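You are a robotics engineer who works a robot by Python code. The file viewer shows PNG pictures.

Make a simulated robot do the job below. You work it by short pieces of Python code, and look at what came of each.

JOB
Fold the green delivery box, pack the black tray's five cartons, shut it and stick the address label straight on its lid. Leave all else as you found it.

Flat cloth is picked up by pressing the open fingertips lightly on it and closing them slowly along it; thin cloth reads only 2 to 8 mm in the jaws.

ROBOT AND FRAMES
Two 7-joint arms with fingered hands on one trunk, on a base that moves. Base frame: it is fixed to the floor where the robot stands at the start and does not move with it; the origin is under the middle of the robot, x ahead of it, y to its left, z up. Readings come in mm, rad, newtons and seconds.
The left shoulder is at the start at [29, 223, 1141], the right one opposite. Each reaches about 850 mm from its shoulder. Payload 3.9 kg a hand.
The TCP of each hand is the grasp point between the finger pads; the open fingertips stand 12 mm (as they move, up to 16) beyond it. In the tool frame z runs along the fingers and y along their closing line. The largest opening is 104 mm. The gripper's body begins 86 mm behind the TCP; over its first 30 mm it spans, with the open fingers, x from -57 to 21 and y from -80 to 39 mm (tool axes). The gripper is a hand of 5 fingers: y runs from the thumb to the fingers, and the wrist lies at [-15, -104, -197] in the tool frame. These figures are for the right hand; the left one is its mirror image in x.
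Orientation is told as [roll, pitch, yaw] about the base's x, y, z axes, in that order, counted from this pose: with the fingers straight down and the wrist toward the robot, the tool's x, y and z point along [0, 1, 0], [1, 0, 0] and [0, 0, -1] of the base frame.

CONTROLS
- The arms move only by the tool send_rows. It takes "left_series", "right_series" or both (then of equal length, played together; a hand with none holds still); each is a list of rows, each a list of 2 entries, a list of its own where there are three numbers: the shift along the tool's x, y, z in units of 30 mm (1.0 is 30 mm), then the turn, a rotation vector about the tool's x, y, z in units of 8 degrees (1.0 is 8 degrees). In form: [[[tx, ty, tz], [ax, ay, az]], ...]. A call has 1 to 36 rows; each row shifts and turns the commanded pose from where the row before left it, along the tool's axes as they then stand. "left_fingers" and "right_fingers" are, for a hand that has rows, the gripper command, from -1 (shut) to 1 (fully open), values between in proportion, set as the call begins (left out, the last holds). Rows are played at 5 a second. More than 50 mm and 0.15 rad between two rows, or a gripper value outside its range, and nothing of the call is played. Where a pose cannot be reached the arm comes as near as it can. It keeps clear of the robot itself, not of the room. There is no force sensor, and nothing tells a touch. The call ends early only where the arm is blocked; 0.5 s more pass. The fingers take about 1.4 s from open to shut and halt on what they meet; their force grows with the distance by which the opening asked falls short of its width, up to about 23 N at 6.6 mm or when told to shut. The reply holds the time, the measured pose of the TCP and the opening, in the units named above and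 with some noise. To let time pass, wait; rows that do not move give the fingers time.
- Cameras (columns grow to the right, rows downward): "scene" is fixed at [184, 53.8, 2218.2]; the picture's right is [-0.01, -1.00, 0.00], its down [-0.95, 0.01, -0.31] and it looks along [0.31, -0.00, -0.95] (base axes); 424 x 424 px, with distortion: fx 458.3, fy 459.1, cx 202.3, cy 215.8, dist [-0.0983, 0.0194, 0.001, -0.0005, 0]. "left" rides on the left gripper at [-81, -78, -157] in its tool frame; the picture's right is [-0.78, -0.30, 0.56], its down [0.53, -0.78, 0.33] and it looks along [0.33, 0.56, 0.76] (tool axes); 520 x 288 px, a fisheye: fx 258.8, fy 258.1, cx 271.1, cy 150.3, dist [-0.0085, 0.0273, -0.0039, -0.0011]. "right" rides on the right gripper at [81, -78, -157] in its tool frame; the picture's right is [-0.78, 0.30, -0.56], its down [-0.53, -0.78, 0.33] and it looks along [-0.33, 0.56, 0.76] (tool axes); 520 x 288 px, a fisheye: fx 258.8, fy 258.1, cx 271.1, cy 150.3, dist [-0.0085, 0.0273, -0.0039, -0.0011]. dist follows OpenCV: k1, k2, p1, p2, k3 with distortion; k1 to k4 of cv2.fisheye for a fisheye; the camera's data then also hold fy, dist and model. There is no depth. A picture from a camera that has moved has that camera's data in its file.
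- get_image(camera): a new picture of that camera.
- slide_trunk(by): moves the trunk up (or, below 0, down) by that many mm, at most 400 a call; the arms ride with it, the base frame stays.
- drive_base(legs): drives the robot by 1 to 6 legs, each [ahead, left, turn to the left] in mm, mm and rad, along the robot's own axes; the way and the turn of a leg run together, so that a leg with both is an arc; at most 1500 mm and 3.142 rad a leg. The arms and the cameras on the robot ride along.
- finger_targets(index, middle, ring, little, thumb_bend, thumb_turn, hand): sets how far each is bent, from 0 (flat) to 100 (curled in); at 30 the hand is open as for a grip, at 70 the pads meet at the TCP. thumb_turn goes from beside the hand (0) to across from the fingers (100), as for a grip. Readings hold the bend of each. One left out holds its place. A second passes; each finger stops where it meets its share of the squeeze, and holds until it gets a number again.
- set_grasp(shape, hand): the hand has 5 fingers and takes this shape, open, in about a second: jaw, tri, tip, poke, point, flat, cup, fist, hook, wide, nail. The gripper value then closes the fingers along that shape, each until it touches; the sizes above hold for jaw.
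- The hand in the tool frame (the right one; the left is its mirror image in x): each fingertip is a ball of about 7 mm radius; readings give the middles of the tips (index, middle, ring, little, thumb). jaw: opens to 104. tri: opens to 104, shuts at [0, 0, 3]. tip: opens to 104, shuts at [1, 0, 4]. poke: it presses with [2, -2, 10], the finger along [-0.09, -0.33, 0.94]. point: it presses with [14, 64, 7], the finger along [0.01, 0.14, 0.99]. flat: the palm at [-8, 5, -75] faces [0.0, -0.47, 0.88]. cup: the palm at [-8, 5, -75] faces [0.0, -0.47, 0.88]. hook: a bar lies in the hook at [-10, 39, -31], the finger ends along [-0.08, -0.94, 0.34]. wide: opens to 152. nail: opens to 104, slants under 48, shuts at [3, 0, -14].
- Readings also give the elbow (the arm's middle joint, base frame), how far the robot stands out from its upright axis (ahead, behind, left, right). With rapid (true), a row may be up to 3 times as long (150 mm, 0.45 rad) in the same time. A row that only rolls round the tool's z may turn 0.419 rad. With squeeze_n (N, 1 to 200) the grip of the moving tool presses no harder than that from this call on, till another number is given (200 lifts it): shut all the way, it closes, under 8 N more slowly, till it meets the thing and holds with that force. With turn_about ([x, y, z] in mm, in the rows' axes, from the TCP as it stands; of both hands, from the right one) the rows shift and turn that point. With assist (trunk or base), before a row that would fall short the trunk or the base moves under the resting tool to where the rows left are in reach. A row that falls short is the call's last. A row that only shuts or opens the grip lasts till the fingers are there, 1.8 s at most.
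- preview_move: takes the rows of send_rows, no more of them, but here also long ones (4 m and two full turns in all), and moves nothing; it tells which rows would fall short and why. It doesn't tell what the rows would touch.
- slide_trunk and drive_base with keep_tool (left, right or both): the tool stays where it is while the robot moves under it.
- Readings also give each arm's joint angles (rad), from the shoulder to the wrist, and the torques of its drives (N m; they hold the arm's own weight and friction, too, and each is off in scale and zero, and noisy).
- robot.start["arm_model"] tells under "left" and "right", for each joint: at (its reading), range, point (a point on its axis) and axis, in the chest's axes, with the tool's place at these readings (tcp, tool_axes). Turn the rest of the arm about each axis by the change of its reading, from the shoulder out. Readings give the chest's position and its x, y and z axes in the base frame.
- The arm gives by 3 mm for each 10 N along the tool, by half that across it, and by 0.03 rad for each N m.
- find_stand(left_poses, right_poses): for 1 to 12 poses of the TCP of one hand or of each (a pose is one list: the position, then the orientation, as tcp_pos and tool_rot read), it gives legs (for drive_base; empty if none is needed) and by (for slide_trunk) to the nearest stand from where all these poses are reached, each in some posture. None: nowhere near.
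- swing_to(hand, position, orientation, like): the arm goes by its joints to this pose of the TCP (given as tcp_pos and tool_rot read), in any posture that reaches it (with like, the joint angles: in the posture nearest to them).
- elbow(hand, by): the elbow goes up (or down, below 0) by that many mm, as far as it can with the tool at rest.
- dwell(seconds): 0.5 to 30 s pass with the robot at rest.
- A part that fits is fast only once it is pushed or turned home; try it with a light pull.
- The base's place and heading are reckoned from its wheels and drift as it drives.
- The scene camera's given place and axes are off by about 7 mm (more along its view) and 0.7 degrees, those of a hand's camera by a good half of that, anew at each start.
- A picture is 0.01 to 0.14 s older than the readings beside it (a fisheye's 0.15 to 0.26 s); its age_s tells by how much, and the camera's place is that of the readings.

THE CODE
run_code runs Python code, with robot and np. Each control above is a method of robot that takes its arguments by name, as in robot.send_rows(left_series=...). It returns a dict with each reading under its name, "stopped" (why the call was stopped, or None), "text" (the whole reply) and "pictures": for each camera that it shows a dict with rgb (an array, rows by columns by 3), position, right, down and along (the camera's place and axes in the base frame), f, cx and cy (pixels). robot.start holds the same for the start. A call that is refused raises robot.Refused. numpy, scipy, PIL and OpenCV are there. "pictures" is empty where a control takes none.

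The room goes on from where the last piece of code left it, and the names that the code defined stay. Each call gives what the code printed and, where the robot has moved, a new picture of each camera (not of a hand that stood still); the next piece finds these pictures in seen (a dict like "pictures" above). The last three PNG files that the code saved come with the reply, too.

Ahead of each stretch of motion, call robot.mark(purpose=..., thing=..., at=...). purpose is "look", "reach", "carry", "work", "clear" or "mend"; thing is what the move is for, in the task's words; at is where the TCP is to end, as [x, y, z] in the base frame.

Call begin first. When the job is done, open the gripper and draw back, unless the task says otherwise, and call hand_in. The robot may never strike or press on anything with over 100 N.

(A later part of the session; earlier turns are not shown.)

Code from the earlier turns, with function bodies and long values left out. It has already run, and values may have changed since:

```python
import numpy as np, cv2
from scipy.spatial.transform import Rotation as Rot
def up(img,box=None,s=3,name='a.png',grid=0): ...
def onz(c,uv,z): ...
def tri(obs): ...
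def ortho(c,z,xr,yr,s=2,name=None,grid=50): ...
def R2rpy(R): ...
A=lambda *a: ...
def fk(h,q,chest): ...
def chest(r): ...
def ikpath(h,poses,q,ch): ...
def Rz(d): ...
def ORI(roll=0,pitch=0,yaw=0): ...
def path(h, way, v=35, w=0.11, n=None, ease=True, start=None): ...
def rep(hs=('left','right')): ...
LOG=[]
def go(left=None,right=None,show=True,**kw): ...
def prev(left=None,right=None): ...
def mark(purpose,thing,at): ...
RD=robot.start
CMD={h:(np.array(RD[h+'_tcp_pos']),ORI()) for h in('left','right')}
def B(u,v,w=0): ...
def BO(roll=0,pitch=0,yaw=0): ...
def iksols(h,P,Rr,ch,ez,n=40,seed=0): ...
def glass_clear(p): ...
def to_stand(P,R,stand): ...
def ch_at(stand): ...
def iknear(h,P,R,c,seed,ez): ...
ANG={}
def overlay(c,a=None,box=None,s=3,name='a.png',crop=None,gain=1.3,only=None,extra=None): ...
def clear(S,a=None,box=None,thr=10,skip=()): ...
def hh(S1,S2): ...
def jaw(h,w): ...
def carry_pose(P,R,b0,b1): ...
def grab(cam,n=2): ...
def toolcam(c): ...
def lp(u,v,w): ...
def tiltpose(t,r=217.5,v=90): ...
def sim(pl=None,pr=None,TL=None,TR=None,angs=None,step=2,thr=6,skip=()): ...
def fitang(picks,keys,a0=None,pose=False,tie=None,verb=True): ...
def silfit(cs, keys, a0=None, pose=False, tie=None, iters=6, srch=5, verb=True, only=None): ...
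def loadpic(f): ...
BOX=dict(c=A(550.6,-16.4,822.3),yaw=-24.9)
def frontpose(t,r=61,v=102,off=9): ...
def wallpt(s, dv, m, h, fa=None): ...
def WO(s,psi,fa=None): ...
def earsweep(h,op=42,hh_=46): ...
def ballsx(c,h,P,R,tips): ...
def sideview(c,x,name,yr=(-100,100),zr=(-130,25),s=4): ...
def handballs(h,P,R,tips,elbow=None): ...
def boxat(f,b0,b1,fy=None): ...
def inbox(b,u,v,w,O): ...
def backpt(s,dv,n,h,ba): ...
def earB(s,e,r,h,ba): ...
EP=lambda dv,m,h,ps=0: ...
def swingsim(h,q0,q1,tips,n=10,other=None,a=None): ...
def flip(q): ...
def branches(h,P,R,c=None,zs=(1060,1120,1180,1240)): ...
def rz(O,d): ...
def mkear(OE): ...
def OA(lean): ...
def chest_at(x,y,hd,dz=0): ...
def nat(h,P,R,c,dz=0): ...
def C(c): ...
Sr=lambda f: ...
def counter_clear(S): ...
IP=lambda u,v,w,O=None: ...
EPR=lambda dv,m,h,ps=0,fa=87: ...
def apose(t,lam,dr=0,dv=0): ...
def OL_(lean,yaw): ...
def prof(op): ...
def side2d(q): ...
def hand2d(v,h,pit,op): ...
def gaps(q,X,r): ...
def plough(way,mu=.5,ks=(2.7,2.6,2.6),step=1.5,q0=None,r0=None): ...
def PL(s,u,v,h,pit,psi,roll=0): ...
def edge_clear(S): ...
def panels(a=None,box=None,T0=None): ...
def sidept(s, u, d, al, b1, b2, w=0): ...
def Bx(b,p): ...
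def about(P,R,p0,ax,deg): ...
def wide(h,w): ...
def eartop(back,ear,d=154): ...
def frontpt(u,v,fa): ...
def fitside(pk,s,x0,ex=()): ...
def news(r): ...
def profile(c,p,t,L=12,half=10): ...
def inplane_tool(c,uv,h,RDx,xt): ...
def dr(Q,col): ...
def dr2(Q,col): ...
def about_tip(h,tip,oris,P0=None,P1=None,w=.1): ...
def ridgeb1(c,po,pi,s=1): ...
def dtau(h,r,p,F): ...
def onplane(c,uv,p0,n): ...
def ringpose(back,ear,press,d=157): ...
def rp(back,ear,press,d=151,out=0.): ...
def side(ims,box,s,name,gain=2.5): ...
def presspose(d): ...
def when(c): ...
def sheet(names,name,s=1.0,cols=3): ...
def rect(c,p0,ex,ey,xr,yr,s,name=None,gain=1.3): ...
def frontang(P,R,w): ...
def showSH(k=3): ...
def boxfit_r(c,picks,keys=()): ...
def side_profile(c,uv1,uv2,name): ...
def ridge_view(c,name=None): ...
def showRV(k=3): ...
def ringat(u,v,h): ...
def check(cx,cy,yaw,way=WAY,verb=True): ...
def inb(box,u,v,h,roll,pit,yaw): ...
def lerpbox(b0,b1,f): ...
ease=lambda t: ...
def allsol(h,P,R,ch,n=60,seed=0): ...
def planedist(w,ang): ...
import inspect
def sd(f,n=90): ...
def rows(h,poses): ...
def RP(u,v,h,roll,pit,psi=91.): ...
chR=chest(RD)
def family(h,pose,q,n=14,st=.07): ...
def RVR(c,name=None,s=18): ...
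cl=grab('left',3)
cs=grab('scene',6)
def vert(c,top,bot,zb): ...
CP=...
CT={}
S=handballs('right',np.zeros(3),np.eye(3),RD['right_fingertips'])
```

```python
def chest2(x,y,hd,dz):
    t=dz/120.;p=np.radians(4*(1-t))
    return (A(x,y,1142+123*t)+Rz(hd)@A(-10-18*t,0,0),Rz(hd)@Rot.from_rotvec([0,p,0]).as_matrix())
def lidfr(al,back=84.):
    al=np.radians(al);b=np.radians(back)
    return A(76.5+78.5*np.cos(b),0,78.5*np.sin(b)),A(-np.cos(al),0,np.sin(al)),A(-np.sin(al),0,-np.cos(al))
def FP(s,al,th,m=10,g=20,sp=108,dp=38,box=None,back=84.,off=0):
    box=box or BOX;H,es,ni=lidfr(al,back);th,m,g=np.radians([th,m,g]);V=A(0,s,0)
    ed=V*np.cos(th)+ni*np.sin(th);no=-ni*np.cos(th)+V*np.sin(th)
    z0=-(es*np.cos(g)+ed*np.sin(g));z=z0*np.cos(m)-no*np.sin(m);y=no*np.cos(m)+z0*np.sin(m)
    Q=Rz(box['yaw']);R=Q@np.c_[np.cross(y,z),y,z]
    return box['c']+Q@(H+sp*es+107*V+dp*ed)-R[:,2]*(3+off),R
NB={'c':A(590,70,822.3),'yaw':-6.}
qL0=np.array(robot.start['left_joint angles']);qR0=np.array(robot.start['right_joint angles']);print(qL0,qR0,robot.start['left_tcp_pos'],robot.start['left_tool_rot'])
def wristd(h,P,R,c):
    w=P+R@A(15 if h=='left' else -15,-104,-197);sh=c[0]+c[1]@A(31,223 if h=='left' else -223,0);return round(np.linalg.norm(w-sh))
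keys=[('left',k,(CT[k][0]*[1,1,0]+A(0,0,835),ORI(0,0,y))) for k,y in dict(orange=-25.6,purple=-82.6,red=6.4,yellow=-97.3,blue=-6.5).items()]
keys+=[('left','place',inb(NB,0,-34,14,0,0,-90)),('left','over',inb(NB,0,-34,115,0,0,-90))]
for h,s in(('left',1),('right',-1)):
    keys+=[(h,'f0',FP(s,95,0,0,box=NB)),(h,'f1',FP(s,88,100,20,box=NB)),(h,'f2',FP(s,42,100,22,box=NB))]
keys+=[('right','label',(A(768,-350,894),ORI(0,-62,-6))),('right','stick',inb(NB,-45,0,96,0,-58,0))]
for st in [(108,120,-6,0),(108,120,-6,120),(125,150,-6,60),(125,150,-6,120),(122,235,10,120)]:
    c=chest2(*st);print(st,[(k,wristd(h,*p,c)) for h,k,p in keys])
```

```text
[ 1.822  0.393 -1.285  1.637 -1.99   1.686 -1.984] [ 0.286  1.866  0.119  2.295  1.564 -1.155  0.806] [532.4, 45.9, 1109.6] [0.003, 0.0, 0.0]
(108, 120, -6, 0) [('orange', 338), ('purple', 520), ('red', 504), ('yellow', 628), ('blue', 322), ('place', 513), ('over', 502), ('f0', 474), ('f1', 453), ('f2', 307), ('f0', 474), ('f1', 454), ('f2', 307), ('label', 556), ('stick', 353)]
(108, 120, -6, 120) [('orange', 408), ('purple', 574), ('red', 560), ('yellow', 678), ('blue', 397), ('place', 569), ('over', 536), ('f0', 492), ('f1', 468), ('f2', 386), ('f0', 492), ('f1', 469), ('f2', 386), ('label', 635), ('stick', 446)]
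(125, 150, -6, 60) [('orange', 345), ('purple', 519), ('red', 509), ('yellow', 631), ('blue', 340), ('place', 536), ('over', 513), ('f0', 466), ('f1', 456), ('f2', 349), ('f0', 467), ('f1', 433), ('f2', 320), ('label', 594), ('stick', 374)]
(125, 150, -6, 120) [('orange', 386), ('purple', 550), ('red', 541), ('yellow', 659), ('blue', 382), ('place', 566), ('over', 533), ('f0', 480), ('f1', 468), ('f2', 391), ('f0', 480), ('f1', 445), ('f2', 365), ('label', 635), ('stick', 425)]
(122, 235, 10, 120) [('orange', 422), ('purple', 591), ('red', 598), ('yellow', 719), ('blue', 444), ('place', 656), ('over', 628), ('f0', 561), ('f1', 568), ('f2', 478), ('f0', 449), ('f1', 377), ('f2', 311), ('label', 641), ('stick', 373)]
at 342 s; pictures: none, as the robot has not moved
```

```python
NB={'c':A(595,75,822.3),'yaw':-6.}
ST=(120,140,-6,0);c2=chest2(*ST)
def ride(P,R,c0,c1): 
    Q=c1[1]@c0[1].T;return c1[0]+Q@(P-c0[0]),Q@R
def run(h,q,start,ws,c,lab=None,pr=True):
    st=start
    for i,w in enumerate(ws):
        p=path(h,[w],v=15,w=.08,start=st,ease=False);o=ikpath(h,p,q,c);q=o[-1][0];st=w
        if pr: print(h[0],lab[i] if lab else i,q.round(2),'err',round(max(x[1] for x in o),1),o[-1][2].round(),wristd(h,*w,c))
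    return q,st
chR=chest(RD)
upR=RP(0,108,110,20,-2,80);rdy=(A(560,40,1030),ORI(0,-10,10))
qR,stR=run('right',RD['right_joint angles'],CMD['right'],[upR,rdy],chR)
qL,stL=run('left',RD['left_joint angles'],CMD['left'],[inb(NB,13,111,19,43,12,-94.3),inb(NB,0,125,130,20,0,-75)],chR)
stR=ride(*stR,chR,c2);stL=ride(*stL,chR,c2);print(stR[0].round(),stL[0].round())
K=dict(orange=-25.6,purple=-82.6,red=6.4,yellow=-97.3,blue=-6.5);ws=[];lab=[]
for k,y in K.items():
    ws+=[(CT[k][0]*[1,1,0]+A(0,0,940),ORI(0,0,y)),(CT[k][0]*[1,1,0]+A(0,0,835),ORI(0,0,y)),inb(NB,0,-34,115,0,0,-90),inb(NB,0,-34,14,0,0,-90)];lab+=['',k,'over','place']
qL,stL=run('left',qL,stL,ws,c2,lab)
for h,s,q,st in(('left',1,qL,stL),('right',-1,qR,stR)):
    q,st=run(h,q,st,[FP(s,95,0,0,box=NB,off=50),FP(s,95,0,0,box=NB),FP(s,92,50,10,box=NB),FP(s,88,100,20,box=NB),FP(s,42,100,22,box=NB)],c2,['pre','f0','f50','f1','f2'])
```

```text
r 0 [ 1.12  1.42 -1.81  2.47  0.25 -0.74  0.6 ] err 0.0 [ 289. -290. 1234.] 254
r 1 [ 1.3   1.34 -1.54  2.42  0.56 -1.15  1.31] err 0.0 [ 318. -279. 1244.] 268
l 0 [ 1.44 -0.03 -2.28  1.35  0.36 -0.27  0.28] err 0.0 [ 418.  486. 1211.] 523
l 1 [ 1.91 -0.12 -2.49  1.51  1.01 -0.    0.64] err 0.0 [ 411.  460. 1362.] 493
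[ 486. -165.  877.] [571. -25. 794.]
l  [ 2.55  1.66 -2.45  2.31  1.3  -1.04  0.39] err 0.0 [ 208.  686. 1116.] 300
l orange [ 2.19  1.56 -2.54  2.24  0.94 -0.67  0.6 ] err 0.0 [ 229.  684. 1133.] 319
l over [ 1.81  0.33 -1.84  1.47  2.14 -0.82 -0.65] err 0.0 [ 492.  414. 1189.] 502
l place [ 1.64  0.29 -1.91  1.41  2.07 -0.69 -0.73] err 0.0 [ 498.  404. 1132.] 513
l  [ 1.85  1.18 -1.86  1.53  2.24 -1.17 -1.15] err 0.0 [ 342.  640. 1163.] 490
l purple [ 1.63  1.14 -1.9   1.47  2.27 -0.97 -1.32] err 0.0 [ 356.  633. 1132.] 502
l over [ 1.83  0.32 -1.86  1.47  2.16 -0.81 -0.66] err 0.0 [ 492.  413. 1193.] 502
l place [ 1.65  0.29 -1.93  1.41  2.09 -0.68 -0.74] err 0.0 [ 498.  402. 1136.] 513
l  [ 2.26  0.8  -2.54  1.6   1.38 -0.7   1.11] err 0.0 [ 396.  566. 1263.] 477
l red [ 2.01  0.78 -2.52  1.54  1.08 -0.57  1.38] err 0.0 [ 426.  556. 1210.] 489
l over [ 1.82  0.32 -1.85  1.47  2.15 -0.82 -0.66] err 0.0 [ 492.  414. 1191.] 502
l place [ 1.65  0.29 -1.92  1.41  2.08 -0.68 -0.74] err 0.0 [ 498.  403. 1134.] 513
l  [ 1.7   0.58 -1.73  0.8   2.33 -1.42 -1.46] err 0.0 [ 472.  494. 1152.] 605
l yellow [ 1.51  0.53 -1.73  0.7   2.34 -1.31 -1.6 ] err 0.0 [ 476.  479. 1099.] 614
l over [ 1.82  0.32 -1.85  1.47  2.15 -0.82 -0.66] err 0.0 [ 492.  414. 1191.] 502
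l place [ 1.65  0.29 -1.92  1.41  2.08 -0.68 -0.74] err 0.0 [ 498.  403. 1134.] 513
l  [ 2.29  1.12 -2.33  2.35  1.   -1.06  1.37] err 0.0 [ 334.  634. 1223.] 290
l blue [ 1.96  1.06 -2.38  2.28  0.58 -0.96  1.62] err 0.0 [ 369.  620. 1181.] 309
l over [ 1.83  0.32 -1.86  1.47  2.16 -0.81 -0.66] err 0.1 [ 492.  413. 1193.] 502
l place [ 1.65  0.29 -1.93  1.41  2.09 -0.68 -0.74] err 0.0 [ 498.  402. 1136.] 513
l pre [ 2.44  0.52 -2.5   1.58  2.16 -0.59  0.81] err 0.0 [ 400.  491. 1337.] 481
l f0 [ 2.39  0.48 -2.54  1.64  2.04 -0.46  0.96] err 0.0 [ 415.  477. 1328.] 469
l f50 [ 2.5   0.26 -2.54  1.79  1.75 -0.82  2.21] err 0.0 [ 399.  410. 1372.] 432
l f1 [ 2.5   0.02 -2.51  1.69  2.07 -1.05  2.94] err 0.0 [ 396.  331. 1378.] 455
l f2 [ 2.56  0.13 -2.54  1.95  1.79 -0.8   2.97] err 168.8 [ 385.  371. 1389.] 311
r pre [ 1.67  0.81 -1.29  1.57  1.41 -1.26  0.9 ] err 0.0 [ 340. -331. 1154.] 482
r f0 [ 1.6   0.81 -1.32  1.64  1.33 -1.18  0.97] err 0.0 [ 341. -331. 1135.] 469
r f50 [ 1.67  0.68 -1.39  1.83  1.1  -1.67  2.02] err 0.0 [ 370. -302. 1152.] 426
r f1 [ 1.68  0.47 -1.41  1.75  1.21 -1.98  2.97] err 0.0 [ 412. -244. 1156.] 443
r f2 [ 0.44  0.33 -0.89  2.32 -0.61 -1.83  2.58] err 24.1 [ 242. -188.  852.] 295
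at 342 s; pictures: none, as the robot has not moved
```

```python
def FP(s,al,th,m=10,g=20,sp=108,dp=38,box=None,back=84.,off=0,k=1):
    box=box or BOX;H,es,ni=lidfr(al,back);th,m,g=np.radians([th,m,g]);V=A(0,s,0)
    ed=V*np.cos(th)+ni*np.sin(th);no=k*(-ni*np.cos(th)+V*np.sin(th))
    z0=-(es*np.cos(g)+ed*np.sin(g));z=z0*np.cos(m)-no*np.sin(m);y=no*np.cos(m)+z0*np.sin(m)
    Q=Rz(box['yaw']);R=Q@np.c_[np.cross(y,z),y,z]
    return box['c']+Q@(H+sp*es+107*V+dp*ed)-R[:,2]*(3+off),R
o=allsol('left',*FP(1,95,0,15,30,104,52,NB,k=-1),c2);print(type(o),len(o),o[:2])
LIM={h:np.array(robot.start['arm_model'][h]['range']) for h in('left','right')}
def margin(h,Q): return float(np.minimum(Q-LIM[h][:,0],LIM[h][:,1]-Q).min())
def test(h,s,k,g,m0,m1,c,q,box=NB):
    kw=dict(g=g,box=box,k=k,sp=108 if k>0 else 104,dp=38 if k>0 else 52)
    P=[FP(s,95-7*t,100*t,m0+(m1-m0)*t,**kw) for t in np.linspace(0,1,21)]+[FP(s,88-46*t,100,m1,**kw) for t in np.linspace(0,1,11)[1:]]
    o=ikpath(h,P,q,c);Q=np.array([x[0] for x in o])
    return round(max(x[1] for x in o),1),round(margin(h,Q),2),abs(np.diff(Q,axis=0)).max().round(2),Q[0].round(1),Q[20].round(1),Q[-1].round(1),o[0][2].round(),o[-1][2].round(),wristd(h,*P[0],c)
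for k,g,m0,m1 in [(-1,30,18,0),(-1,45,18,0),(-1,20,18,0),(1,35,0,22),(1,50,0,22)]:
    kw=dict(g=g,box=NB,k=k,sp=108 if k>0 else 104,dp=38 if k>0 else 52)
    q,_=run('left',np.array([1.82,.32,-1.85,1.47,2.15,-.82,-.66]),inb(NB,0,-34,115,0,0,-90),[FP(1,95,0,m0,**kw)],c2,pr=False)
    print(k,g,test('left',1,k,g,m0,m1,c2,q))
```

```text
<class 'list'> 22 [array([ 1.97577864,  0.19523912, -2.5456292 ,  0.61017168, -0.05886722,
        1.80794817,  0.10073618]), array([ 1.68610991,  0.31588292, -1.40252717,  0.61029293, -1.02600278,
        1.97957029,  0.39826687])]
-1 30 (np.float64(0.0), 0.12, np.float64(0.2), array([ 1.7,  0.4, -1.5,  0.7,  2.2, -1.9, -2.7]), array([ 1.9,  0.8, -1.8,  2. ,  1.3, -0.7, -0.2]), array([ 1.2,  0.9, -1.8,  2.4, -0.6, -1. ,  0.4]), array([ 492.,  431., 1167.]), array([ 392.,  581., 1035.]), 610)
-1 45 (np.float64(0.0), 0.12, np.float64(0.22), array([ 1.6,  0.5, -1.4,  0.8,  2.3, -1.8, -2.8]), array([ 1.6,  0.8, -1.5,  2.2,  0.8, -0.9, -0.1]), array([ 0.9,  0.8, -1.7,  2.3, -1. , -1. ,  0.3]), array([ 486.,  459., 1139.]), array([369., 574., 986.]), 608)
-1 20 (np.float64(0.0), 0.1, np.float64(0.22), array([ 1.8,  0.3, -1.6,  0.7,  2.2, -1.9, -2.7]), array([ 2. ,  0.7, -1.9,  1.9,  1.7, -0.7, -0.4]), array([ 1.3,  0.9, -1.8,  2.4, -0.3, -0.9,  0.4]), array([ 494.,  408., 1182.]), array([ 399.,  586., 1065.]), 612)
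1 35 (np.float64(33.2), 0.03, np.float64(0.64), array([ 2.3,  0.6, -2.5,  1.7,  2.2, -0.3,  0.8]), array([ 1.5,  0.4, -1.3,  1.9,  0.9, -2. ,  3. ]), array([ 0.4,  0.3, -1.1,  2.2, -0.9, -1.7,  2.8]), array([ 413.,  523., 1292.]), array([304., 429., 847.]), 465)
1 50 (np.float64(29.9), 0.03, np.float64(0.71), array([ 2.1,  0.8, -2.3,  1.7,  2.4, -0.3,  0.6]), array([ 1.4,  0.5, -1.3,  2.1,  0.4, -2. ,  3. ]), array([ 0.2,  0.2, -0.9,  2. , -1.3, -1.4,  3. ]), array([ 410.,  566., 1235.]), array([236., 409., 821.]), 464)
at 342 s; pictures: none, as the robot has not moved
```

```python
def HO(s,psi,gam=0,rho=0,box=None):
    # handshake pose: psi yaw of tool z from inward to ahead, gam nose down, rho little finger outward
    box=box or BOX;p=np.radians(psi);U=A(1,0,0);O=A(0,s,0)
    z=U*np.sin(p)-O*np.cos(p);y=U*np.cos(p)+O*np.sin(p);R=np.c_[np.cross(y,z),y,z]
    return Rz(box['yaw'])@Rot.from_rotvec([0,np.radians(gam),0]).as_matrix()@Rot.from_rotvec([s*np.radians(rho),0,0]).as_matrix()@R
def flappt(s,al,th,sp,dp,off=0,back=84.):
    H,es,ni=lidfr(al,back);t=np.radians(th);V=A(0,s,0)
    return H+sp*es+107*V+dp*(V*np.cos(t)+ni*np.sin(t))+off*(-ni*np.cos(t)+V*np.sin(t))
def HP(s,al,th,psi,gam,rho,box,sp=100,dp=48,yt=47):
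    R=HO(s,psi,gam,rho,box);p=box['c']+Rz(box['yaw'])@flappt(s,al,th,sp,dp,8.8)
    return p-R@A(-6*s,yt,3.5),R
NB={'c':A(635,72,822.3),'yaw':-6.}
for dz in(0,100):
    c2=chest2(120,140,-6,dz)
    for h,s,q,st in(('left',1,np.array([1.82,.32,-1.85,1.47,2.15,-.82,-.66]),inb(NB,0,-34,115+dz,0,0,-90)),('right',-1,np.array([1.3,1.34,-1.54,2.42,.56,-1.15,1.31]),None)):
        if st is None:
            f_=fk('right',q,c2);st=(f_[0],f_[1])
        q,st=run(h,q,st,[HP(s,95,-10,50,25,10,NB),HP(s,88,53,57,20,10,NB),HP(s,80,100,57,15,10,NB),HP(s,50,100,57,10,10,NB)],c2,['f0','f50','f1','f2'])
        o=allsol(h,*st,c2);print('   alts',[(x.round(1).tolist(),round(margin(h,x[None]),2)) for x in sorted(o,key=lambda x:-margin(h,x[None]))[:3]])
```

```text
l f0 [ 2.06  0.63 -2.54  1.95  2.83  0.86  0.77] err 67.0 [ 445.  518. 1234.] 383
l f50 [ 0.33 -0.17 -0.3   2.19  2.71  1.29 -1.58] err 69.8 [268. 289. 834.] 331
l f1 [ 0.18 -0.19 -0.44  2.22  2.53  1.13 -1.47] err 0.0 [219. 284. 824.] 324
l f2 [-0.06 -0.12 -0.48  2.22  2.37  0.85 -1.28] err 0.0 [144. 314. 816.] 322
   alts [([-0.0, -0.1, -0.5, 2.2, -0.8, -0.9, 1.9], 0.3), ([-0.0, -0.1, -0.5, 2.2, -0.8, -0.9, 1.9], 0.3), ([0.0, -0.0, -0.5, 2.2, -0.8, -0.9, 2.0], 0.3)]
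r f0 [ 1.19  0.8  -1.19  2.02  0.3  -1.21  2.6 ] err 0.0 [ 321. -328. 1042.] 379
r f50 [ 1.1   0.76 -1.26  2.23  0.   -1.52  2.74] err 0.0 [ 321. -316. 1017.] 323
r f1 [ 1.04  0.65 -1.35  2.26 -0.22 -1.63  2.79] err 0.0 [ 332. -290.  991.] 312
r f2 [ 0.91  0.67 -1.5   2.26 -0.53 -1.63  2.91] err 0.0 [ 306. -291.  961.] 311
   alts [([0.8, 0.7, -1.4, 2.3, 2.6, 1.6, -0.3], 0.25), ([0.7, 0.6, -1.3, 2.3, 2.6, 1.5, -0.4], 0.25), ([0.6, 0.6, -1.2, 2.3, 2.5, 1.5, -0.5], 0.25)]
l f0 [ 0.31 -0.37  0.03  1.82  2.83  0.98 -1.87] err 33.3 [252. 232. 958.] 424
l f50 [ 0.08 -0.19 -0.23  2.    2.68  0.9  -1.53] err 11.4 [193. 292. 926.] 382
l f1 [-0.06 -0.27 -0.3   1.99  2.48  0.7  -1.42] err 0.0 [144. 270. 929.] 383
l f2 [-0.26 -0.33 -0.23  1.92  2.28  0.34 -1.27] err 0.0 [ 83. 258. 942.] 398
   alts [([0.1, 0.3, -0.8, 1.9, 2.2, 1.0, -0.5], 0.59), ([0.3, 0.4, -1.1, 1.9, 2.2, 1.2, -0.4], 0.59), ([0.3, 0.5, -1.1, 1.9, 2.3, 1.2, -0.3], 0.59)]
r f0 [ 0.93  0.75 -1.22  1.84  0.05 -1.03  2.69] err 0.0 [ 293. -311. 1096.] 421
r f50 [ 0.79  0.71 -1.26  2.03 -0.26 -1.31  2.81] err 0.0 [ 277. -299. 1064.] 375
r f1 [ 0.72  0.62 -1.33  2.03 -0.48 -1.4   2.87] err 0.0 [ 276. -275. 1037.] 373
r f2 [ 0.49  0.6  -1.31  1.96 -0.8  -1.33  2.97] err 0.0 [ 228. -264.  999.] 389
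   alts [([0.1, 0.4, -0.8, 2.0, 2.2, 1.0, -0.5], 0.55), ([0.1, 0.4, -0.8, 2.0, 2.2, 1.0, -0.5], 0.55), ([0.4, 0.6, -1.2, 2.0, 2.3, 1.3, -0.2], 0.55)]
at 342 s; pictures: none, as the robot has not moved
```

```python
NB={'c':A(648,70,822.3),'yaw':-6.}
for ST in [(145,140,-6,40),(150,150,-6,60),(160,140,-6,60),(165,150,-6,80)]:
    c2=chest2(*ST)
    print(ST,'yellow',wristd('left',A(735,319,835),ORI(0,0,-97.3),c2),'place',wristd('left',*inb(NB,0,-34,14,0,0,-90),c2),'label',wristd('right',A(768,-350,894),ORI(0,-62,-6),c2),'blue',wristd('left',A(555,342,935),ORI(0,0,-6),c2))
    for h,s in(('left',1),('right',-1)):
        P=[HP(s,50,100,57,10,10,NB),HP(s,80,100,57,15,10,NB),HP(s,88,53,57,20,10,NB),HP(s,95,-10,50,25,10,NB)]
        pp=path(h,P[1:],start=P[0],v=10,ease=False)
        q=ikpath(h,[P[0]]*4,np.array([.3,.5,-1.1,2,2.3,1.2,-.3]),c2)[-1][0]
        o=ikpath(h,pp,q,c2);Q=np.array([x[0] for x in o]);print('  ',h,round(max(x[1] for x in o),1),round(margin(h,Q),2),Q[0].round(1),Q[-1].round(1),o[0][2].round(),o[-1][2].round())
print('slide reach',wristd('left',*inb(NB,13,111,19,43,12,-94.3),chR))
```

```text
(145, 140, -6, 40) yellow 602 place 555 label 562 blue 275
   left 12.1 0.03 [ 0.4  0.4 -1.1  2.1  2.4  1.4 -0.6] [ 0.4 -0.4 -0.   2.   2.8  1.2 -1.9] [319. 471. 900.] [301. 229. 902.]
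   right 22.8 0.03 [ 0.4  0.6 -1.   2.2  2.4  1.3 -0.5] [ 0.4 -0.4  0.   2.   2.8  1.2 -1.9] [ 233. -253.  916.] [285.  21. 904.]
(150, 150, -6, 60) yellow 605 place 564 label 576 blue 277
   left 10.1 0.03 [ 0.4  0.4 -1.1  2.1  2.3  1.4 -0.5] [ 0.3 -0.4 -0.   2.   2.8  1.1 -1.9] [315. 474. 915.] [290. 240. 917.]
   right 27.2 0.03 [ 0.3  0.6 -1.   2.2  2.4  1.3 -0.4] [ 0.4 -0.4  0.1  2.   2.8  1.2 -1.9] [ 223. -253.  940.] [276.  32. 920.]
(160, 140, -6, 60) yellow 596 place 551 label 564 blue 267
   left 12.5 0.03 [ 0.3  0.4 -1.1  2.1  2.3  1.4 -0.5] [ 0.3 -0.4 -0.   2.   2.8  1.1 -1.9] [317. 475. 916.] [292. 231. 914.]
   right 24.6 0.03 [ 0.3  0.6 -1.1  2.2  2.4  1.3 -0.5] [ 0.3 -0.4  0.   2.   2.8  1.2 -1.9] [ 230. -256.  934.] [276.  24. 916.]
(165, 150, -6, 80) yellow 599 place 560 label 579 blue 272
   left 10.4 0.03 [ 0.3  0.4 -1.1  2.1  2.3  1.3 -0.5] [ 0.2 -0.4 -0.1  2.   2.8  1.1 -1.9] [315. 477. 932.] [281. 243. 931.]
   right 29.1 0.03 [ 0.3  0.6 -1.1  2.1  2.3  1.3 -0.4] [ 0.3 -0.4  0.1  2.   2.8  1.1 -1.9] [ 222. -254.  959.] [267.  35. 933.]
slide reach 568
at 342 s; pictures: none, as the robot has not moved
```

```python
for ST in [(150,140,-6,55),(135,120,-6,20)]:
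  c2=chest2(*ST)
  for rho in (12,22):
    for h,s in(('left',1),('right',-1)):
        P=[HP(s,95,-10,50,25,rho,NB),HP(s,88,53,57,22,rho,NB),HP(s,80,100,57,20,rho,NB),HP(s,50,100,57,15,rho,NB)]
        pp=path(h,P[1:],start=P[0],v=10,ease=False)
        q=ikpath(h,[P[0]]*4,np.array([1.19,.8,-1.19,2.02,.3,-1.21,2.6]),c2)[-1][0]
        o=ikpath(h,pp,q,c2);Q=np.array([x[0] for x in o]);print(ST,rho,h,round(max(x[1] for x in o),1),round(margin(h,Q),2),Q[0].round(1),Q[-1].round(1),o[0][2].round(),o[-1][2].round())
print(wristd('left',A(735,319,835),ORI(0,0,-97.3),chest2(135,120,-6,20)))
print(RD['stands out'],[ (x['stands out'],round(x['chest position'][2])) for x in LOG[:3]])
```

```text
(150, 140, -6, 55) 12 left 0.0 0.09 [ 1.1  0.7 -1.3  2.   0.1 -1.3  2.7] [ 0.8  0.6 -1.6  2.1 -0.5 -1.7  2.9] [ 439.  535. 1065.] [415. 494. 994.]
(150, 140, -6, 55) 12 right 0.0 0.08 [ 1.   0.8 -1.3  2.   0.1 -1.2  2.7] [ 0.8  0.7 -1.5  2.2 -0.5 -1.6  2.9] [ 325. -330. 1075.] [ 308. -291. 1002.]
(150, 140, -6, 55) 22 left 0.0 0.23 [ 1.1  0.7 -1.3  2.   0.1 -1.3  2.6] [ 0.9  0.6 -1.6  2.2 -0.5 -1.7  2.8] [ 442.  539. 1077.] [ 421.  497. 1003.]
(150, 140, -6, 55) 22 right 0.0 0.22 [ 1.1  0.8 -1.3  2.   0.1 -1.2  2.5] [ 0.8  0.7 -1.6  2.2 -0.5 -1.6  2.8] [ 326. -334. 1086.] [ 312. -296. 1011.]
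(135, 120, -6, 20) 12 left 0.0 0.13 [ 1.1  0.8 -1.2  2.   0.2 -1.3  2.6] [ 0.9  0.6 -1.5  2.2 -0.4 -1.7  2.9] [ 429.  530. 1049.] [412. 494. 980.]
(135, 120, -6, 20) 12 right 0.0 0.13 [ 1.1  0.8 -1.2  2.   0.2 -1.3  2.6] [ 0.9  0.6 -1.5  2.2 -0.4 -1.7  2.9] [ 339. -337. 1050.] [ 332. -296.  980.]
(135, 120, -6, 20) 22 left 0.0 0.25 [ 1.2  0.8 -1.3  2.   0.2 -1.3  2.5] [ 1.   0.6 -1.6  2.2 -0.4 -1.7  2.7] [ 430.  534. 1061.] [416. 498. 989.]
(135, 120, -6, 20) 22 right 0.0 0.26 [ 1.2  0.8 -1.3  2.   0.2 -1.3  2.5] [ 1.   0.6 -1.6  2.2 -0.4 -1.7  2.7] [ 340. -341. 1061.] [ 335. -301.  989.]
606
[451.0, 310.0, 364.0, 604.0] [([609.0, 311.0, 396.0, 608.0], 1264), ([608.0, 311.0, 397.0, 607.0], 1264), ([450.0, 313.0, 378.0, 608.0], 1264)]
at 342 s; pictures: none, as the robot has not moved
```

```python
NB={'c':A(648,86,822.3),'yaw':-6.}
ST=(150,152,-6,55);c2=chest2(*ST)
rdyR=(NB['c']+Rz(NB['yaw'])@A(15,-245,190),HO(-1,50,25,22,NB))
W=[RP(2,112,92,24,-3,88),(B(25,-165,135),BO(-5,-18,55)),(A(565,-115,990),Rot.from_matrix(ORI(30,-32,10)).as_matrix()),rdyR]
print(R2rpy(rdyR[1]),rdyR[0])
pr_=path('right',W,v=26,w=.13);print(len(pr_))
P0,R0_=CMD['left'];P0=P0+A(0,0,3.5)
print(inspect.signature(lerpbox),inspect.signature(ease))
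n0=5;n1=14
def bt(t): return {'c':BOX['c']+(NB['c']-BOX['c'])*t,'yaw':BOX['yaw']+(NB['yaw']-BOX['yaw'])*t}
pl_=[(P0,R0_)]*n0+[carry_pose(P0,R0_,BOX,bt(.5-.5*np.cos(np.pi*(i+1)/n1))) for i in range(n1)]
prev(left=pl_,right=pr_)
o=ikpath('right',pr_,RD['right_joint angles'],chR)
for i,(x,p) in enumerate(zip(o,pr_)):
    S=handballs('right',p[0],p[1],RD['right_fingertips'],x[2])
    t=0 if i<n0 else .5-.5*np.cos(np.pi*min(i-n0+1,n1)/n1)
    print(i,x[0].round(2),round(x[1],1),x[2].round(),'|',clear(S,dict(ANG,outR=90,rollR=180),bt(t),thr=15),counter_clear(S))
```

```text
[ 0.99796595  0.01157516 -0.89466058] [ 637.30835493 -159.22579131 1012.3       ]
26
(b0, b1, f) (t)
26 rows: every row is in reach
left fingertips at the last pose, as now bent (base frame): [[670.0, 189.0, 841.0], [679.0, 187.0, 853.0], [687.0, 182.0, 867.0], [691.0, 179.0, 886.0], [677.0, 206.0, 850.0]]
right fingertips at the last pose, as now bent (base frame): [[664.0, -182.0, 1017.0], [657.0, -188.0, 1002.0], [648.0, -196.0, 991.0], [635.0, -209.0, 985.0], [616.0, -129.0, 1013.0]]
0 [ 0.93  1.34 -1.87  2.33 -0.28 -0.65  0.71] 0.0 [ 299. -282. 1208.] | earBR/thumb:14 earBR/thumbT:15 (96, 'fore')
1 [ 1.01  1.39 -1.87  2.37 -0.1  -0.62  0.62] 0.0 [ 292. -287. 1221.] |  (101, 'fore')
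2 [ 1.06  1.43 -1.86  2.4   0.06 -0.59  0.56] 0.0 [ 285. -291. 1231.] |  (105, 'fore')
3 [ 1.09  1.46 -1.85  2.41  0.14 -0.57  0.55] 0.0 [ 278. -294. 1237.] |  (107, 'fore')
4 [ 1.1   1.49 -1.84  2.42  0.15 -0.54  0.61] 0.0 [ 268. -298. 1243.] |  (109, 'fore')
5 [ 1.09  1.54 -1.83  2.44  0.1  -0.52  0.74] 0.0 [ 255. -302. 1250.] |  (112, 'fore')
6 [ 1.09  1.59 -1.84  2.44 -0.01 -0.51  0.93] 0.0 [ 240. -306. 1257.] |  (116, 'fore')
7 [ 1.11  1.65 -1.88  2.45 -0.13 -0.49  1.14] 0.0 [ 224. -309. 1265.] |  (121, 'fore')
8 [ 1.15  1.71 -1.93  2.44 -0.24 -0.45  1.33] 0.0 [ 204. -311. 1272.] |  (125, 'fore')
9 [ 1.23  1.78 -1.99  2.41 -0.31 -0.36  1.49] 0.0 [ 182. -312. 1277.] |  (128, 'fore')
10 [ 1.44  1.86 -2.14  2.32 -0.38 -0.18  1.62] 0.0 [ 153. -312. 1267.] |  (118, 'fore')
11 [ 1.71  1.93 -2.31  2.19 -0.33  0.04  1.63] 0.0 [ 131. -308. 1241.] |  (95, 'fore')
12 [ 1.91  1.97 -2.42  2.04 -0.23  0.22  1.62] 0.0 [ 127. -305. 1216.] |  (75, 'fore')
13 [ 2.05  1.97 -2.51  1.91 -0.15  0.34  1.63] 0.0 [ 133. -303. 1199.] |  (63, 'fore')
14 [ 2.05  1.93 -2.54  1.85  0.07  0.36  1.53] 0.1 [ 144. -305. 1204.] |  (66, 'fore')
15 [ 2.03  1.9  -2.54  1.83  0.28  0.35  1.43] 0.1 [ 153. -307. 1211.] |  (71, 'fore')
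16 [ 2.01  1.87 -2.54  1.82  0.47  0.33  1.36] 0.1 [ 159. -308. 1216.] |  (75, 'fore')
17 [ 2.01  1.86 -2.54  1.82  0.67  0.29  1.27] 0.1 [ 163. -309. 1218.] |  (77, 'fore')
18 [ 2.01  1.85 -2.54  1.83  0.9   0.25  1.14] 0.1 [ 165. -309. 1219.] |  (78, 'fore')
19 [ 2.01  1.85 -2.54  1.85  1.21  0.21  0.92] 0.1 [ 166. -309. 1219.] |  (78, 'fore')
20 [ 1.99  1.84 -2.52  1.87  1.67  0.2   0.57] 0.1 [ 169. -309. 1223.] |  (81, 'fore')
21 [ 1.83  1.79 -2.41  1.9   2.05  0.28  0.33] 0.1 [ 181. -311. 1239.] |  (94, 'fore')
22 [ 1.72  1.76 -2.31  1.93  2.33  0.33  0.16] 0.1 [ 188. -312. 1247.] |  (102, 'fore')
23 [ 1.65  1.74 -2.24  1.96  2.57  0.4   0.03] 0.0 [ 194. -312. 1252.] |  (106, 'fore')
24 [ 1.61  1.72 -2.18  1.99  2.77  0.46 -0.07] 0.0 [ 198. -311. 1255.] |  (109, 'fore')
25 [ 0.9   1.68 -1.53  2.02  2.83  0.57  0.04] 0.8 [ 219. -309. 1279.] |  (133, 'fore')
at 342 s; pictures: scene
```

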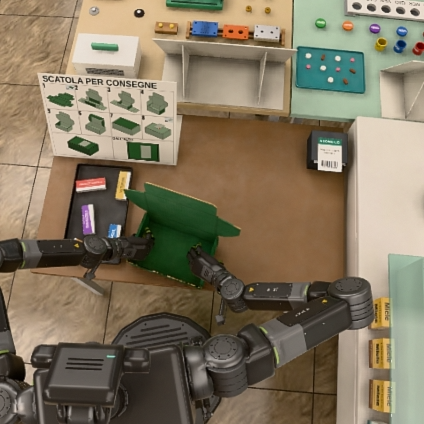

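```python
W=[RP(4,112,90,26,-3,90),RP(10,135,125,20,-8,82)]
pr_=path('right',W,v=16,w=.1);print(len(pr_))
n0=5;n1=14
pl_=[(P0,R0_)]*n0+[carry_pose(P0,R0_,BOX,bt(.5-.5*np.cos(np.pi*(i+1)/n1))) for i in range(n1)]
prev(left=pl_,right=pr_)
mark('carry','green delivery box',pl_[-1][0])
r=go(left=pl_,right=pr_)
cs=grab('scene',4);cr=grab('right',2);cl=grab('left',2)
BOX0=dict(BOX);BOX.update(c=NB['c'].copy(),yaw=NB['yaw']);ANG.update(outR=90,rollR=180,back=84.1,front=85.5)
overlay(cs,ANG,None,5,'a.png',crop=(110,120,290,300))
overlay(cl,ANG,None,2,'b.png')
overlay(cr,ANG,None,2,'c.png')
```

```text
8
19 rows: every row is in reach
left fingertips at the last pose, as now bent (base frame): [[670.0, 189.0, 841.0], [679.0, 187.0, 853.0], [687.0, 182.0, 867.0], [691.0, 179.0, 886.0], [677.0, 206.0, 850.0]]
right fingertips at the last pose, as now bent (base frame): [[483.0, 54.0, 947.0], [497.0, 45.0, 953.0], [509.0, 38.0, 963.0], [518.0, 33.0, 979.0], [455.0, -12.0, 941.0]]
t 346.7 stopped None
left tcp [669.8 193.3 847.6] rpy [  44.4   11.9 -100.7] err [-2.6 -0.4  4.8] [-0.4 -1.3 -0.9] w 3.6 elbow [420.8, 469.9, 1216.8]
   q [1.461, -0.084, -2.344, 1.15, 0.393, -0.087, 0.293] tau [18.6, -0.4, 4.82, -2.19, -0.29, -0.14, -0.16] bend [70.0, 71.0, 71.0, 72.0, 65.0, 100.0]
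   tips [[-3.3, 5.5, 3.5], [10.8, 5.3, 2.4], [27.0, 4.1, -1.3], [42.9, 1.7, -12.1], [3.4, -13.7, 3.4]]
right tcp [470.9  20.2 948.4] rpy [-20.2  -7.8  62.2] err [-0.5  0.5  1.1] [-0.3 -0.1  0. ] w 54.1 elbow [234.9, -305.7, 1263.5]
   q [1.101, 1.613, -1.799, 2.457, 0.211, -0.461, 0.564] tau [4.23, 5.37, 4.94, 3.07, -0.38, 0.4, 0.16] bend [49.0, 48.0, 48.0, 49.0, 50.0, 100.0]
   tips [[7.1, 35.0, 3.6], [-11.4, 34.8, 4.2], [-26.8, 35.4, -0.1], [-41.4, 38.1, -12.2], [0.0, -35.8, 3.5]]
at 347 s; pictures: scene, right, left, a.png, b.png, c.png
```

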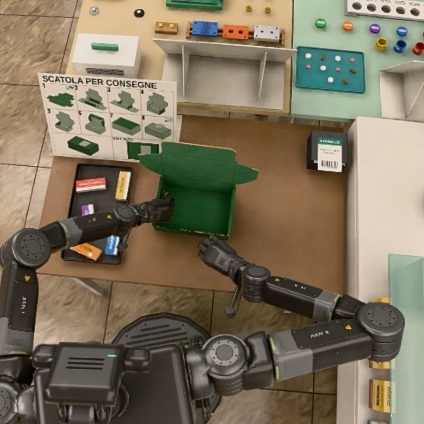

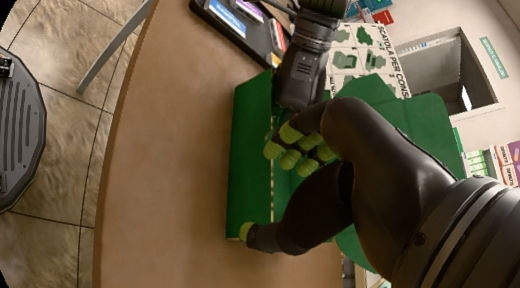

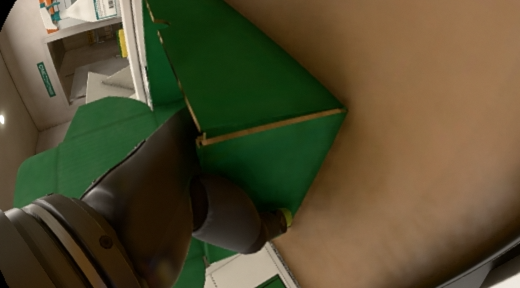

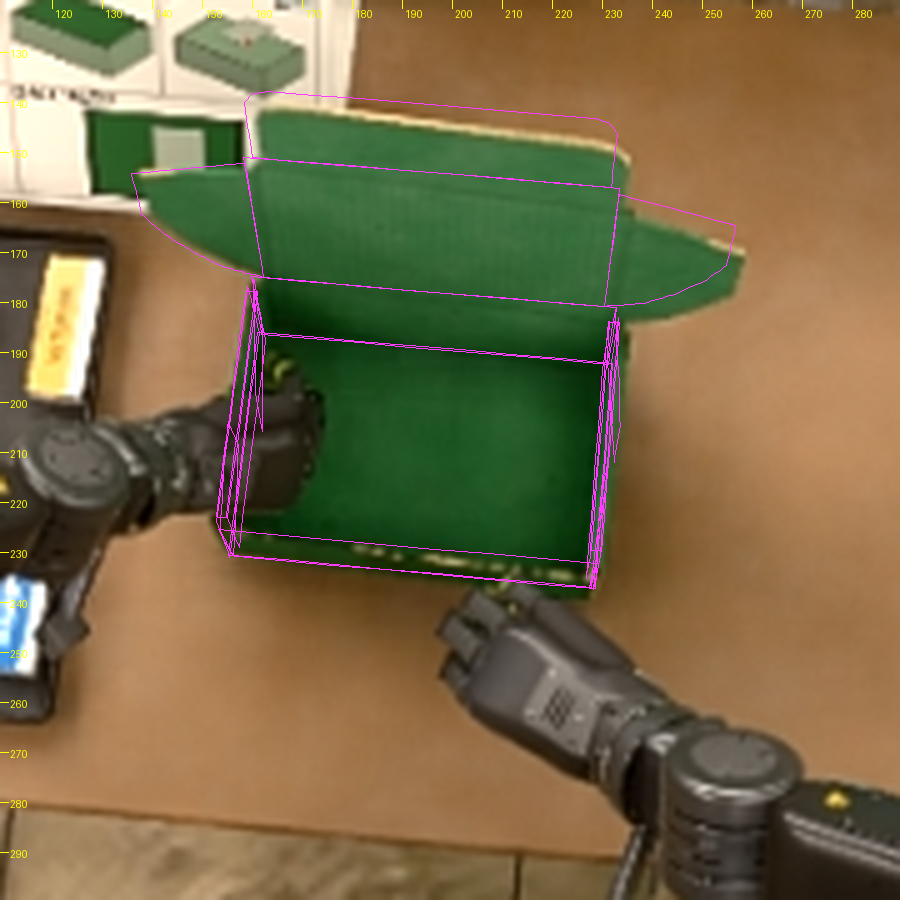

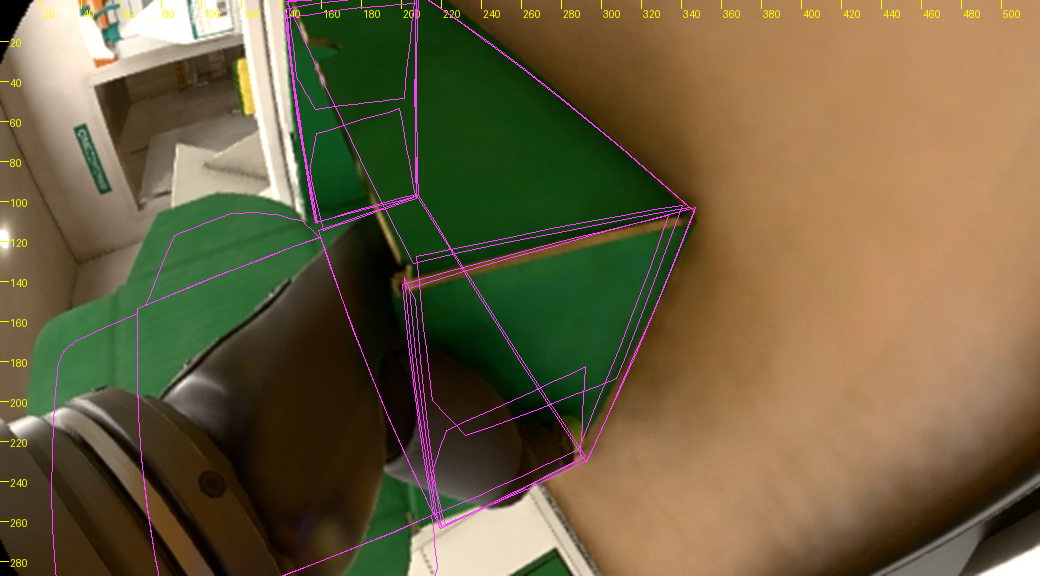

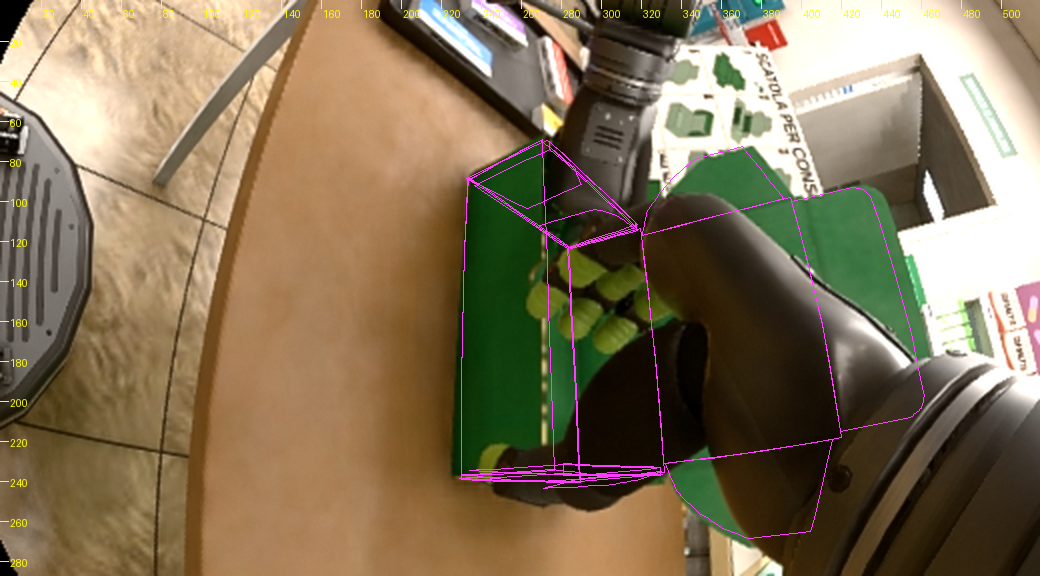

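```python
Pl,Rl=CMD['left']
mark('carry','green delivery box',Pl-A(0,0,5))
r=go(left=path('left',[(Pl-A(0,0,5),Rl)],n=2),show=False);rep(['left'])
Pl,Rl=CMD['left']
preO=(A(523.5,428.6,905),ORI(0,0,-25.6))
W=[(Pl+A(0,0,6),Rl),(Pl+A(-22,6,80),ORI(38,8,-99)),(A(615,255,945),ORI(22,3,-75)),(A(550,385,930),ORI(4,0,-36)),preO]
pl_=[(Pl,Rl)]+path('left',W,v=26,w=.12);print(len(pl_))
prev(left=pl_)
o=ikpath('left',pl_,RD['left_joint angles'],chest(RD))
for i,(x,p) in enumerate(zip(o,pl_)):
    if i<9: print(i,clear(handballs('left',p[0],p[1],jaw('left',56 if i>1 else 30),x[2]),ANG,thr=8),p[0].round())
print(o[-1])
```

```text
t 347.4 stopped None
left tcp [671.5 192.9 843.8] rpy [  44.2   11.8 -100.6] err [-0.9 -0.8  6. ] [-0.4 -1.1 -0.7] w 3.5 elbow [420.1, 468.9, 1213.9]
   q [1.447, -0.084, -2.337, 1.136, 0.459, -0.084, 0.216] tau [17.33, -0.56, 4.0, -1.68, -0.15, -0.17, -0.11] bend [70.0, 71.0, 71.0, 72.0, 65.0, 100.0]
   tips [[-3.3, 5.5, 3.5], [10.8, 5.3, 2.4], [27.0, 4.1, -1.3], [42.9, 1.7, -12.1], [3.4, -13.7, 3.4]]
21
21 rows: every row is in reach
left fingertips at the last pose, as now bent (base frame): [[526.0, 423.0, 902.0], [532.0, 437.0, 904.0], [538.0, 452.0, 907.0], [543.0, 467.0, 919.0], [511.0, 439.0, 903.0]]
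0 earFL/bulb:-9 outL/bulb:-8 outL/palm:-6 ridgeL/palm:-6 ridgeL/bulb:-6 inL/palm:-6 base/indexT:-3 earFL/palm:-3 inL/bulb:-1 base/index2:1 earFL/thumb:3 outL/thumb:5 outL/thumbT:7 [672. 194. 838.]
1 outL/bulb:-5 ridgeL/bulb:-5 earFL/bulb:-3 inL/bulb:1 earFL/thumb:3 ridgeL/palm:4 inL/palm:4 outL/thumb:5 ridgeL/thumb:5 earBL/indexT:7 outL/thumbT:7 [672. 194. 854.]
2  [668. 195. 872.]
3  [663. 196. 891.]
4  [656. 198. 909.]
5  [649. 200. 920.]
6  [643. 206. 928.]
7  [636. 217. 935.]
8  [628. 230. 941.]
(array([ 1.63220377,  0.7408051 , -2.22300246,  1.98254346,  0.61006592,
       -0.59196044,  1.20867376]), np.float64(0.005168831775421833), array([ 308.43581356,  704.8106764 , 1270.31594572]))
at 347 s; pictures: scene, left
```

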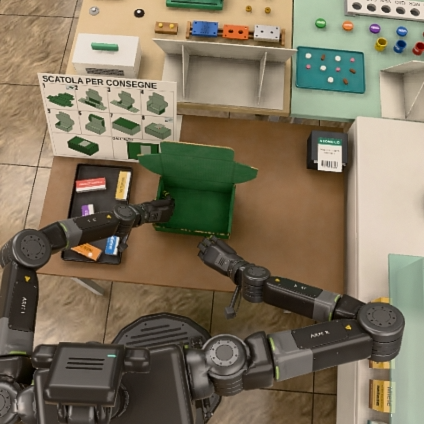

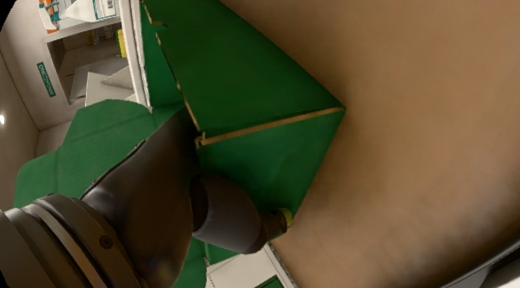

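```python
W=[(Pl+A(-1,1,16),ORI(43,8,-100)),(Pl+A(-22,5,84),ORI(38,5,-98)),(A(615,255,945),ORI(22,3,-75)),(A(550,385,930),ORI(4,0,-36)),preO]
pl_=path('left',W,v=26,w=.12);print(len(pl_),[p[0].round() for p in pl_[:4]])
mark('reach','orange carton',preO[0])
r=go(left=pl_,left_fingers=2*56/104-1)
cs=grab('scene',4);cr=grab('right',2);cl=grab('left',3)
overlay(cs,ANG,None,5,'a.png',crop=(110,120,290,300))
up(cl['rgb'],None,2,'b.png',grid=40)
up(cr['rgb'],(200,40,480,288),4,'c.png',grid=20)
chR=chest(RD)
qs=allsol('right',*rdyR,chR)
for x in qs: print(x.round(2),round(margin('right',x[None]),2),ikpath('right',[rdyR],x,chR)[0][2].round())
```

```text
20 [array([671., 195., 853.]), array([669., 196., 871.]), array([664., 196., 890.]), array([657., 197., 909.])]
t 351.9 stopped None
left tcp [521.5 431.  906.7] rpy [  1.   -1.6 -26.2] err [-2.   2.4  1.7] [ 0.2 -1.9 -0.6] w 55.5 elbow [280.3, 723.7, 1225.2]
   q [1.405, 0.846, -1.943, 2.011, 0.627, -0.705, 0.991] tau [14.72, 0.34, 5.97, 1.65, -0.44, 0.5, -0.03] bend [48.0, 49.0, 48.0, 48.0, 50.0, 100.0]
   tips [[-5.6, 34.9, 3.7], [10.5, 34.8, 4.5], [27.6, 37.2, 0.2], [42.7, 38.1, -12.0], [0.3, -36.8, 2.9]]
[ 0.88  1.68 -1.51  2.02  2.84  0.56  0.04] 0.02 [ 221. -308. 1282.]
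[ 0.39 -0.08  1.07  2.02 -2.68  1.4  -2.78] 0.18 [305.  47. 969.]
[-0.99  1.32  0.55  2.02 -0.01 -0.52  2.67] 0.16 [ 180. -307. 1215.]
[ 0.29  1.71 -0.98  2.02 -0.38 -0.59 -2.96] 0.04 [ 234. -305. 1300.]
[ 0.31  1.71 -1.    2.02 -0.37 -0.59 -2.97] 0.04 [ 233. -305. 1299.]
[ 0.36  1.7  -1.04  2.02 -0.36 -0.59 -2.98] 0.02 [ 232. -305. 1298.]
[-0.11  0.36  0.65  2.02  0.63 -1.02  1.01] 0.49 [ 180. -112.  966.]
[ 1.64  1.71 -2.2   2.02 -0.19 -0.54  2.98] 0.02 [ 201. -310. 1253.]
[ 1.65  1.72 -2.2   2.02 -0.19 -0.54  2.98] 0.03 [ 201. -310. 1253.]
[-1.12  1.36  0.64  2.02 -0.07 -0.53  2.78] 0.04 [ 187. -309. 1229.]
[1.88 0.22 2.4  2.02 2.68 1.41 1.81] 0.17 [ 490.  -15. 1351.]
[2.03 0.4  2.51 2.02 2.6  1.29 1.6 ] 0.06 [ 468.  -71. 1386.]
[ 0.89  1.68 -1.52  2.02  2.84  0.56  0.04] 0.02 [ 221. -308. 1282.]
[-0.55  0.97  0.43  2.02 -2.72  0.61 -1.24] 0.14 [ 145. -268. 1106.]
[ 0.56 -0.15  1.22  2.02  0.37 -1.49  0.18] 0.25 [346.  79. 995.]
[-0.06  0.3   0.69  2.02  0.63 -1.07  0.93] 0.49 [191. -92. 959.]
[ 1.75  1.73 -2.29  2.02 -0.17 -0.54  2.94] 0.06 [ 199. -310. 1249.]
[-0.24  1.82 -0.56  2.02  2.65  0.66  0.43] 0.21 [ 263. -293. 1333.]
[-1.12  1.36  0.64  2.02 -0.08 -0.53  2.79] 0.03 [ 188. -309. 1229.]
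[ 1.65  1.71 -2.2   2.02 -0.19 -0.54  2.98] 0.02 [ 201. -310. 1253.]
[ 1.65  1.72 -2.2   2.02 -0.19 -0.54  2.98] 0.02 [ 201. -310. 1253.]
[ 0.89  1.68 -1.52  2.02  2.84  0.56  0.04] 0.02 [ 221. -308. 1282.]
[ 0.35  1.7  -1.04  2.02 -0.36 -0.59 -2.98] 0.02 [ 232. -305. 1298.]
[2.06 0.43 2.53 2.02 2.59 1.27 1.56] 0.04 [ 462.  -82. 1391.]
[ 0.31  1.71 -1.    2.02  2.77  0.59  0.17] 0.09 [ 233. -305. 1299.]
[1.64 0.01 2.2  2.02 2.84 1.53 2.13] 0.02 [ 500.   51. 1284.]
[ 1.65  1.72 -2.2   2.02 -0.19 -0.54  2.98] 0.03 [ 201. -310. 1253.]
[-0.3   1.84 -0.52  2.02  2.64  0.67  0.47] 0.23 [ 269. -290. 1338.]
[ 1.68  1.72 -2.23  2.02 -0.18 -0.54  2.97] 0.04 [ 201. -310. 1252.]
[ 0.56 -0.15  1.22  2.02  0.37 -1.48  0.18] 0.25 [345.  78. 995.]
[-0.51  0.91  0.43  2.02  0.46 -0.64  1.8 ] 0.49 [ 143. -258. 1091.]
[ 0.27 -0.    0.96  2.02  0.52 -1.33  0.5 ] 0.4 [274.  17. 955.]
[ 2.08  1.8  -2.55  2.02 -0.05 -0.52  2.74] 0.02 [ 185. -309. 1224.]
[1.67 0.03 2.22 2.02 2.83 1.53 2.1 ] 0.04 [ 500.   48. 1287.]
[-0.45  0.83  0.45  2.02 -2.62  0.69 -1.48] 0.24 [ 142. -241. 1067.]
[-0.44  1.92 -0.46  2.02  2.59  0.72  0.6 ] 0.27 [ 288. -279. 1356.]
[ 0.77 -0.21  1.41  2.02  0.26 -1.56 -0.04] 0.19 [ 392.  104. 1038.]
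at 352 s; pictures: scene, left, a.png, b.png, c.png
```

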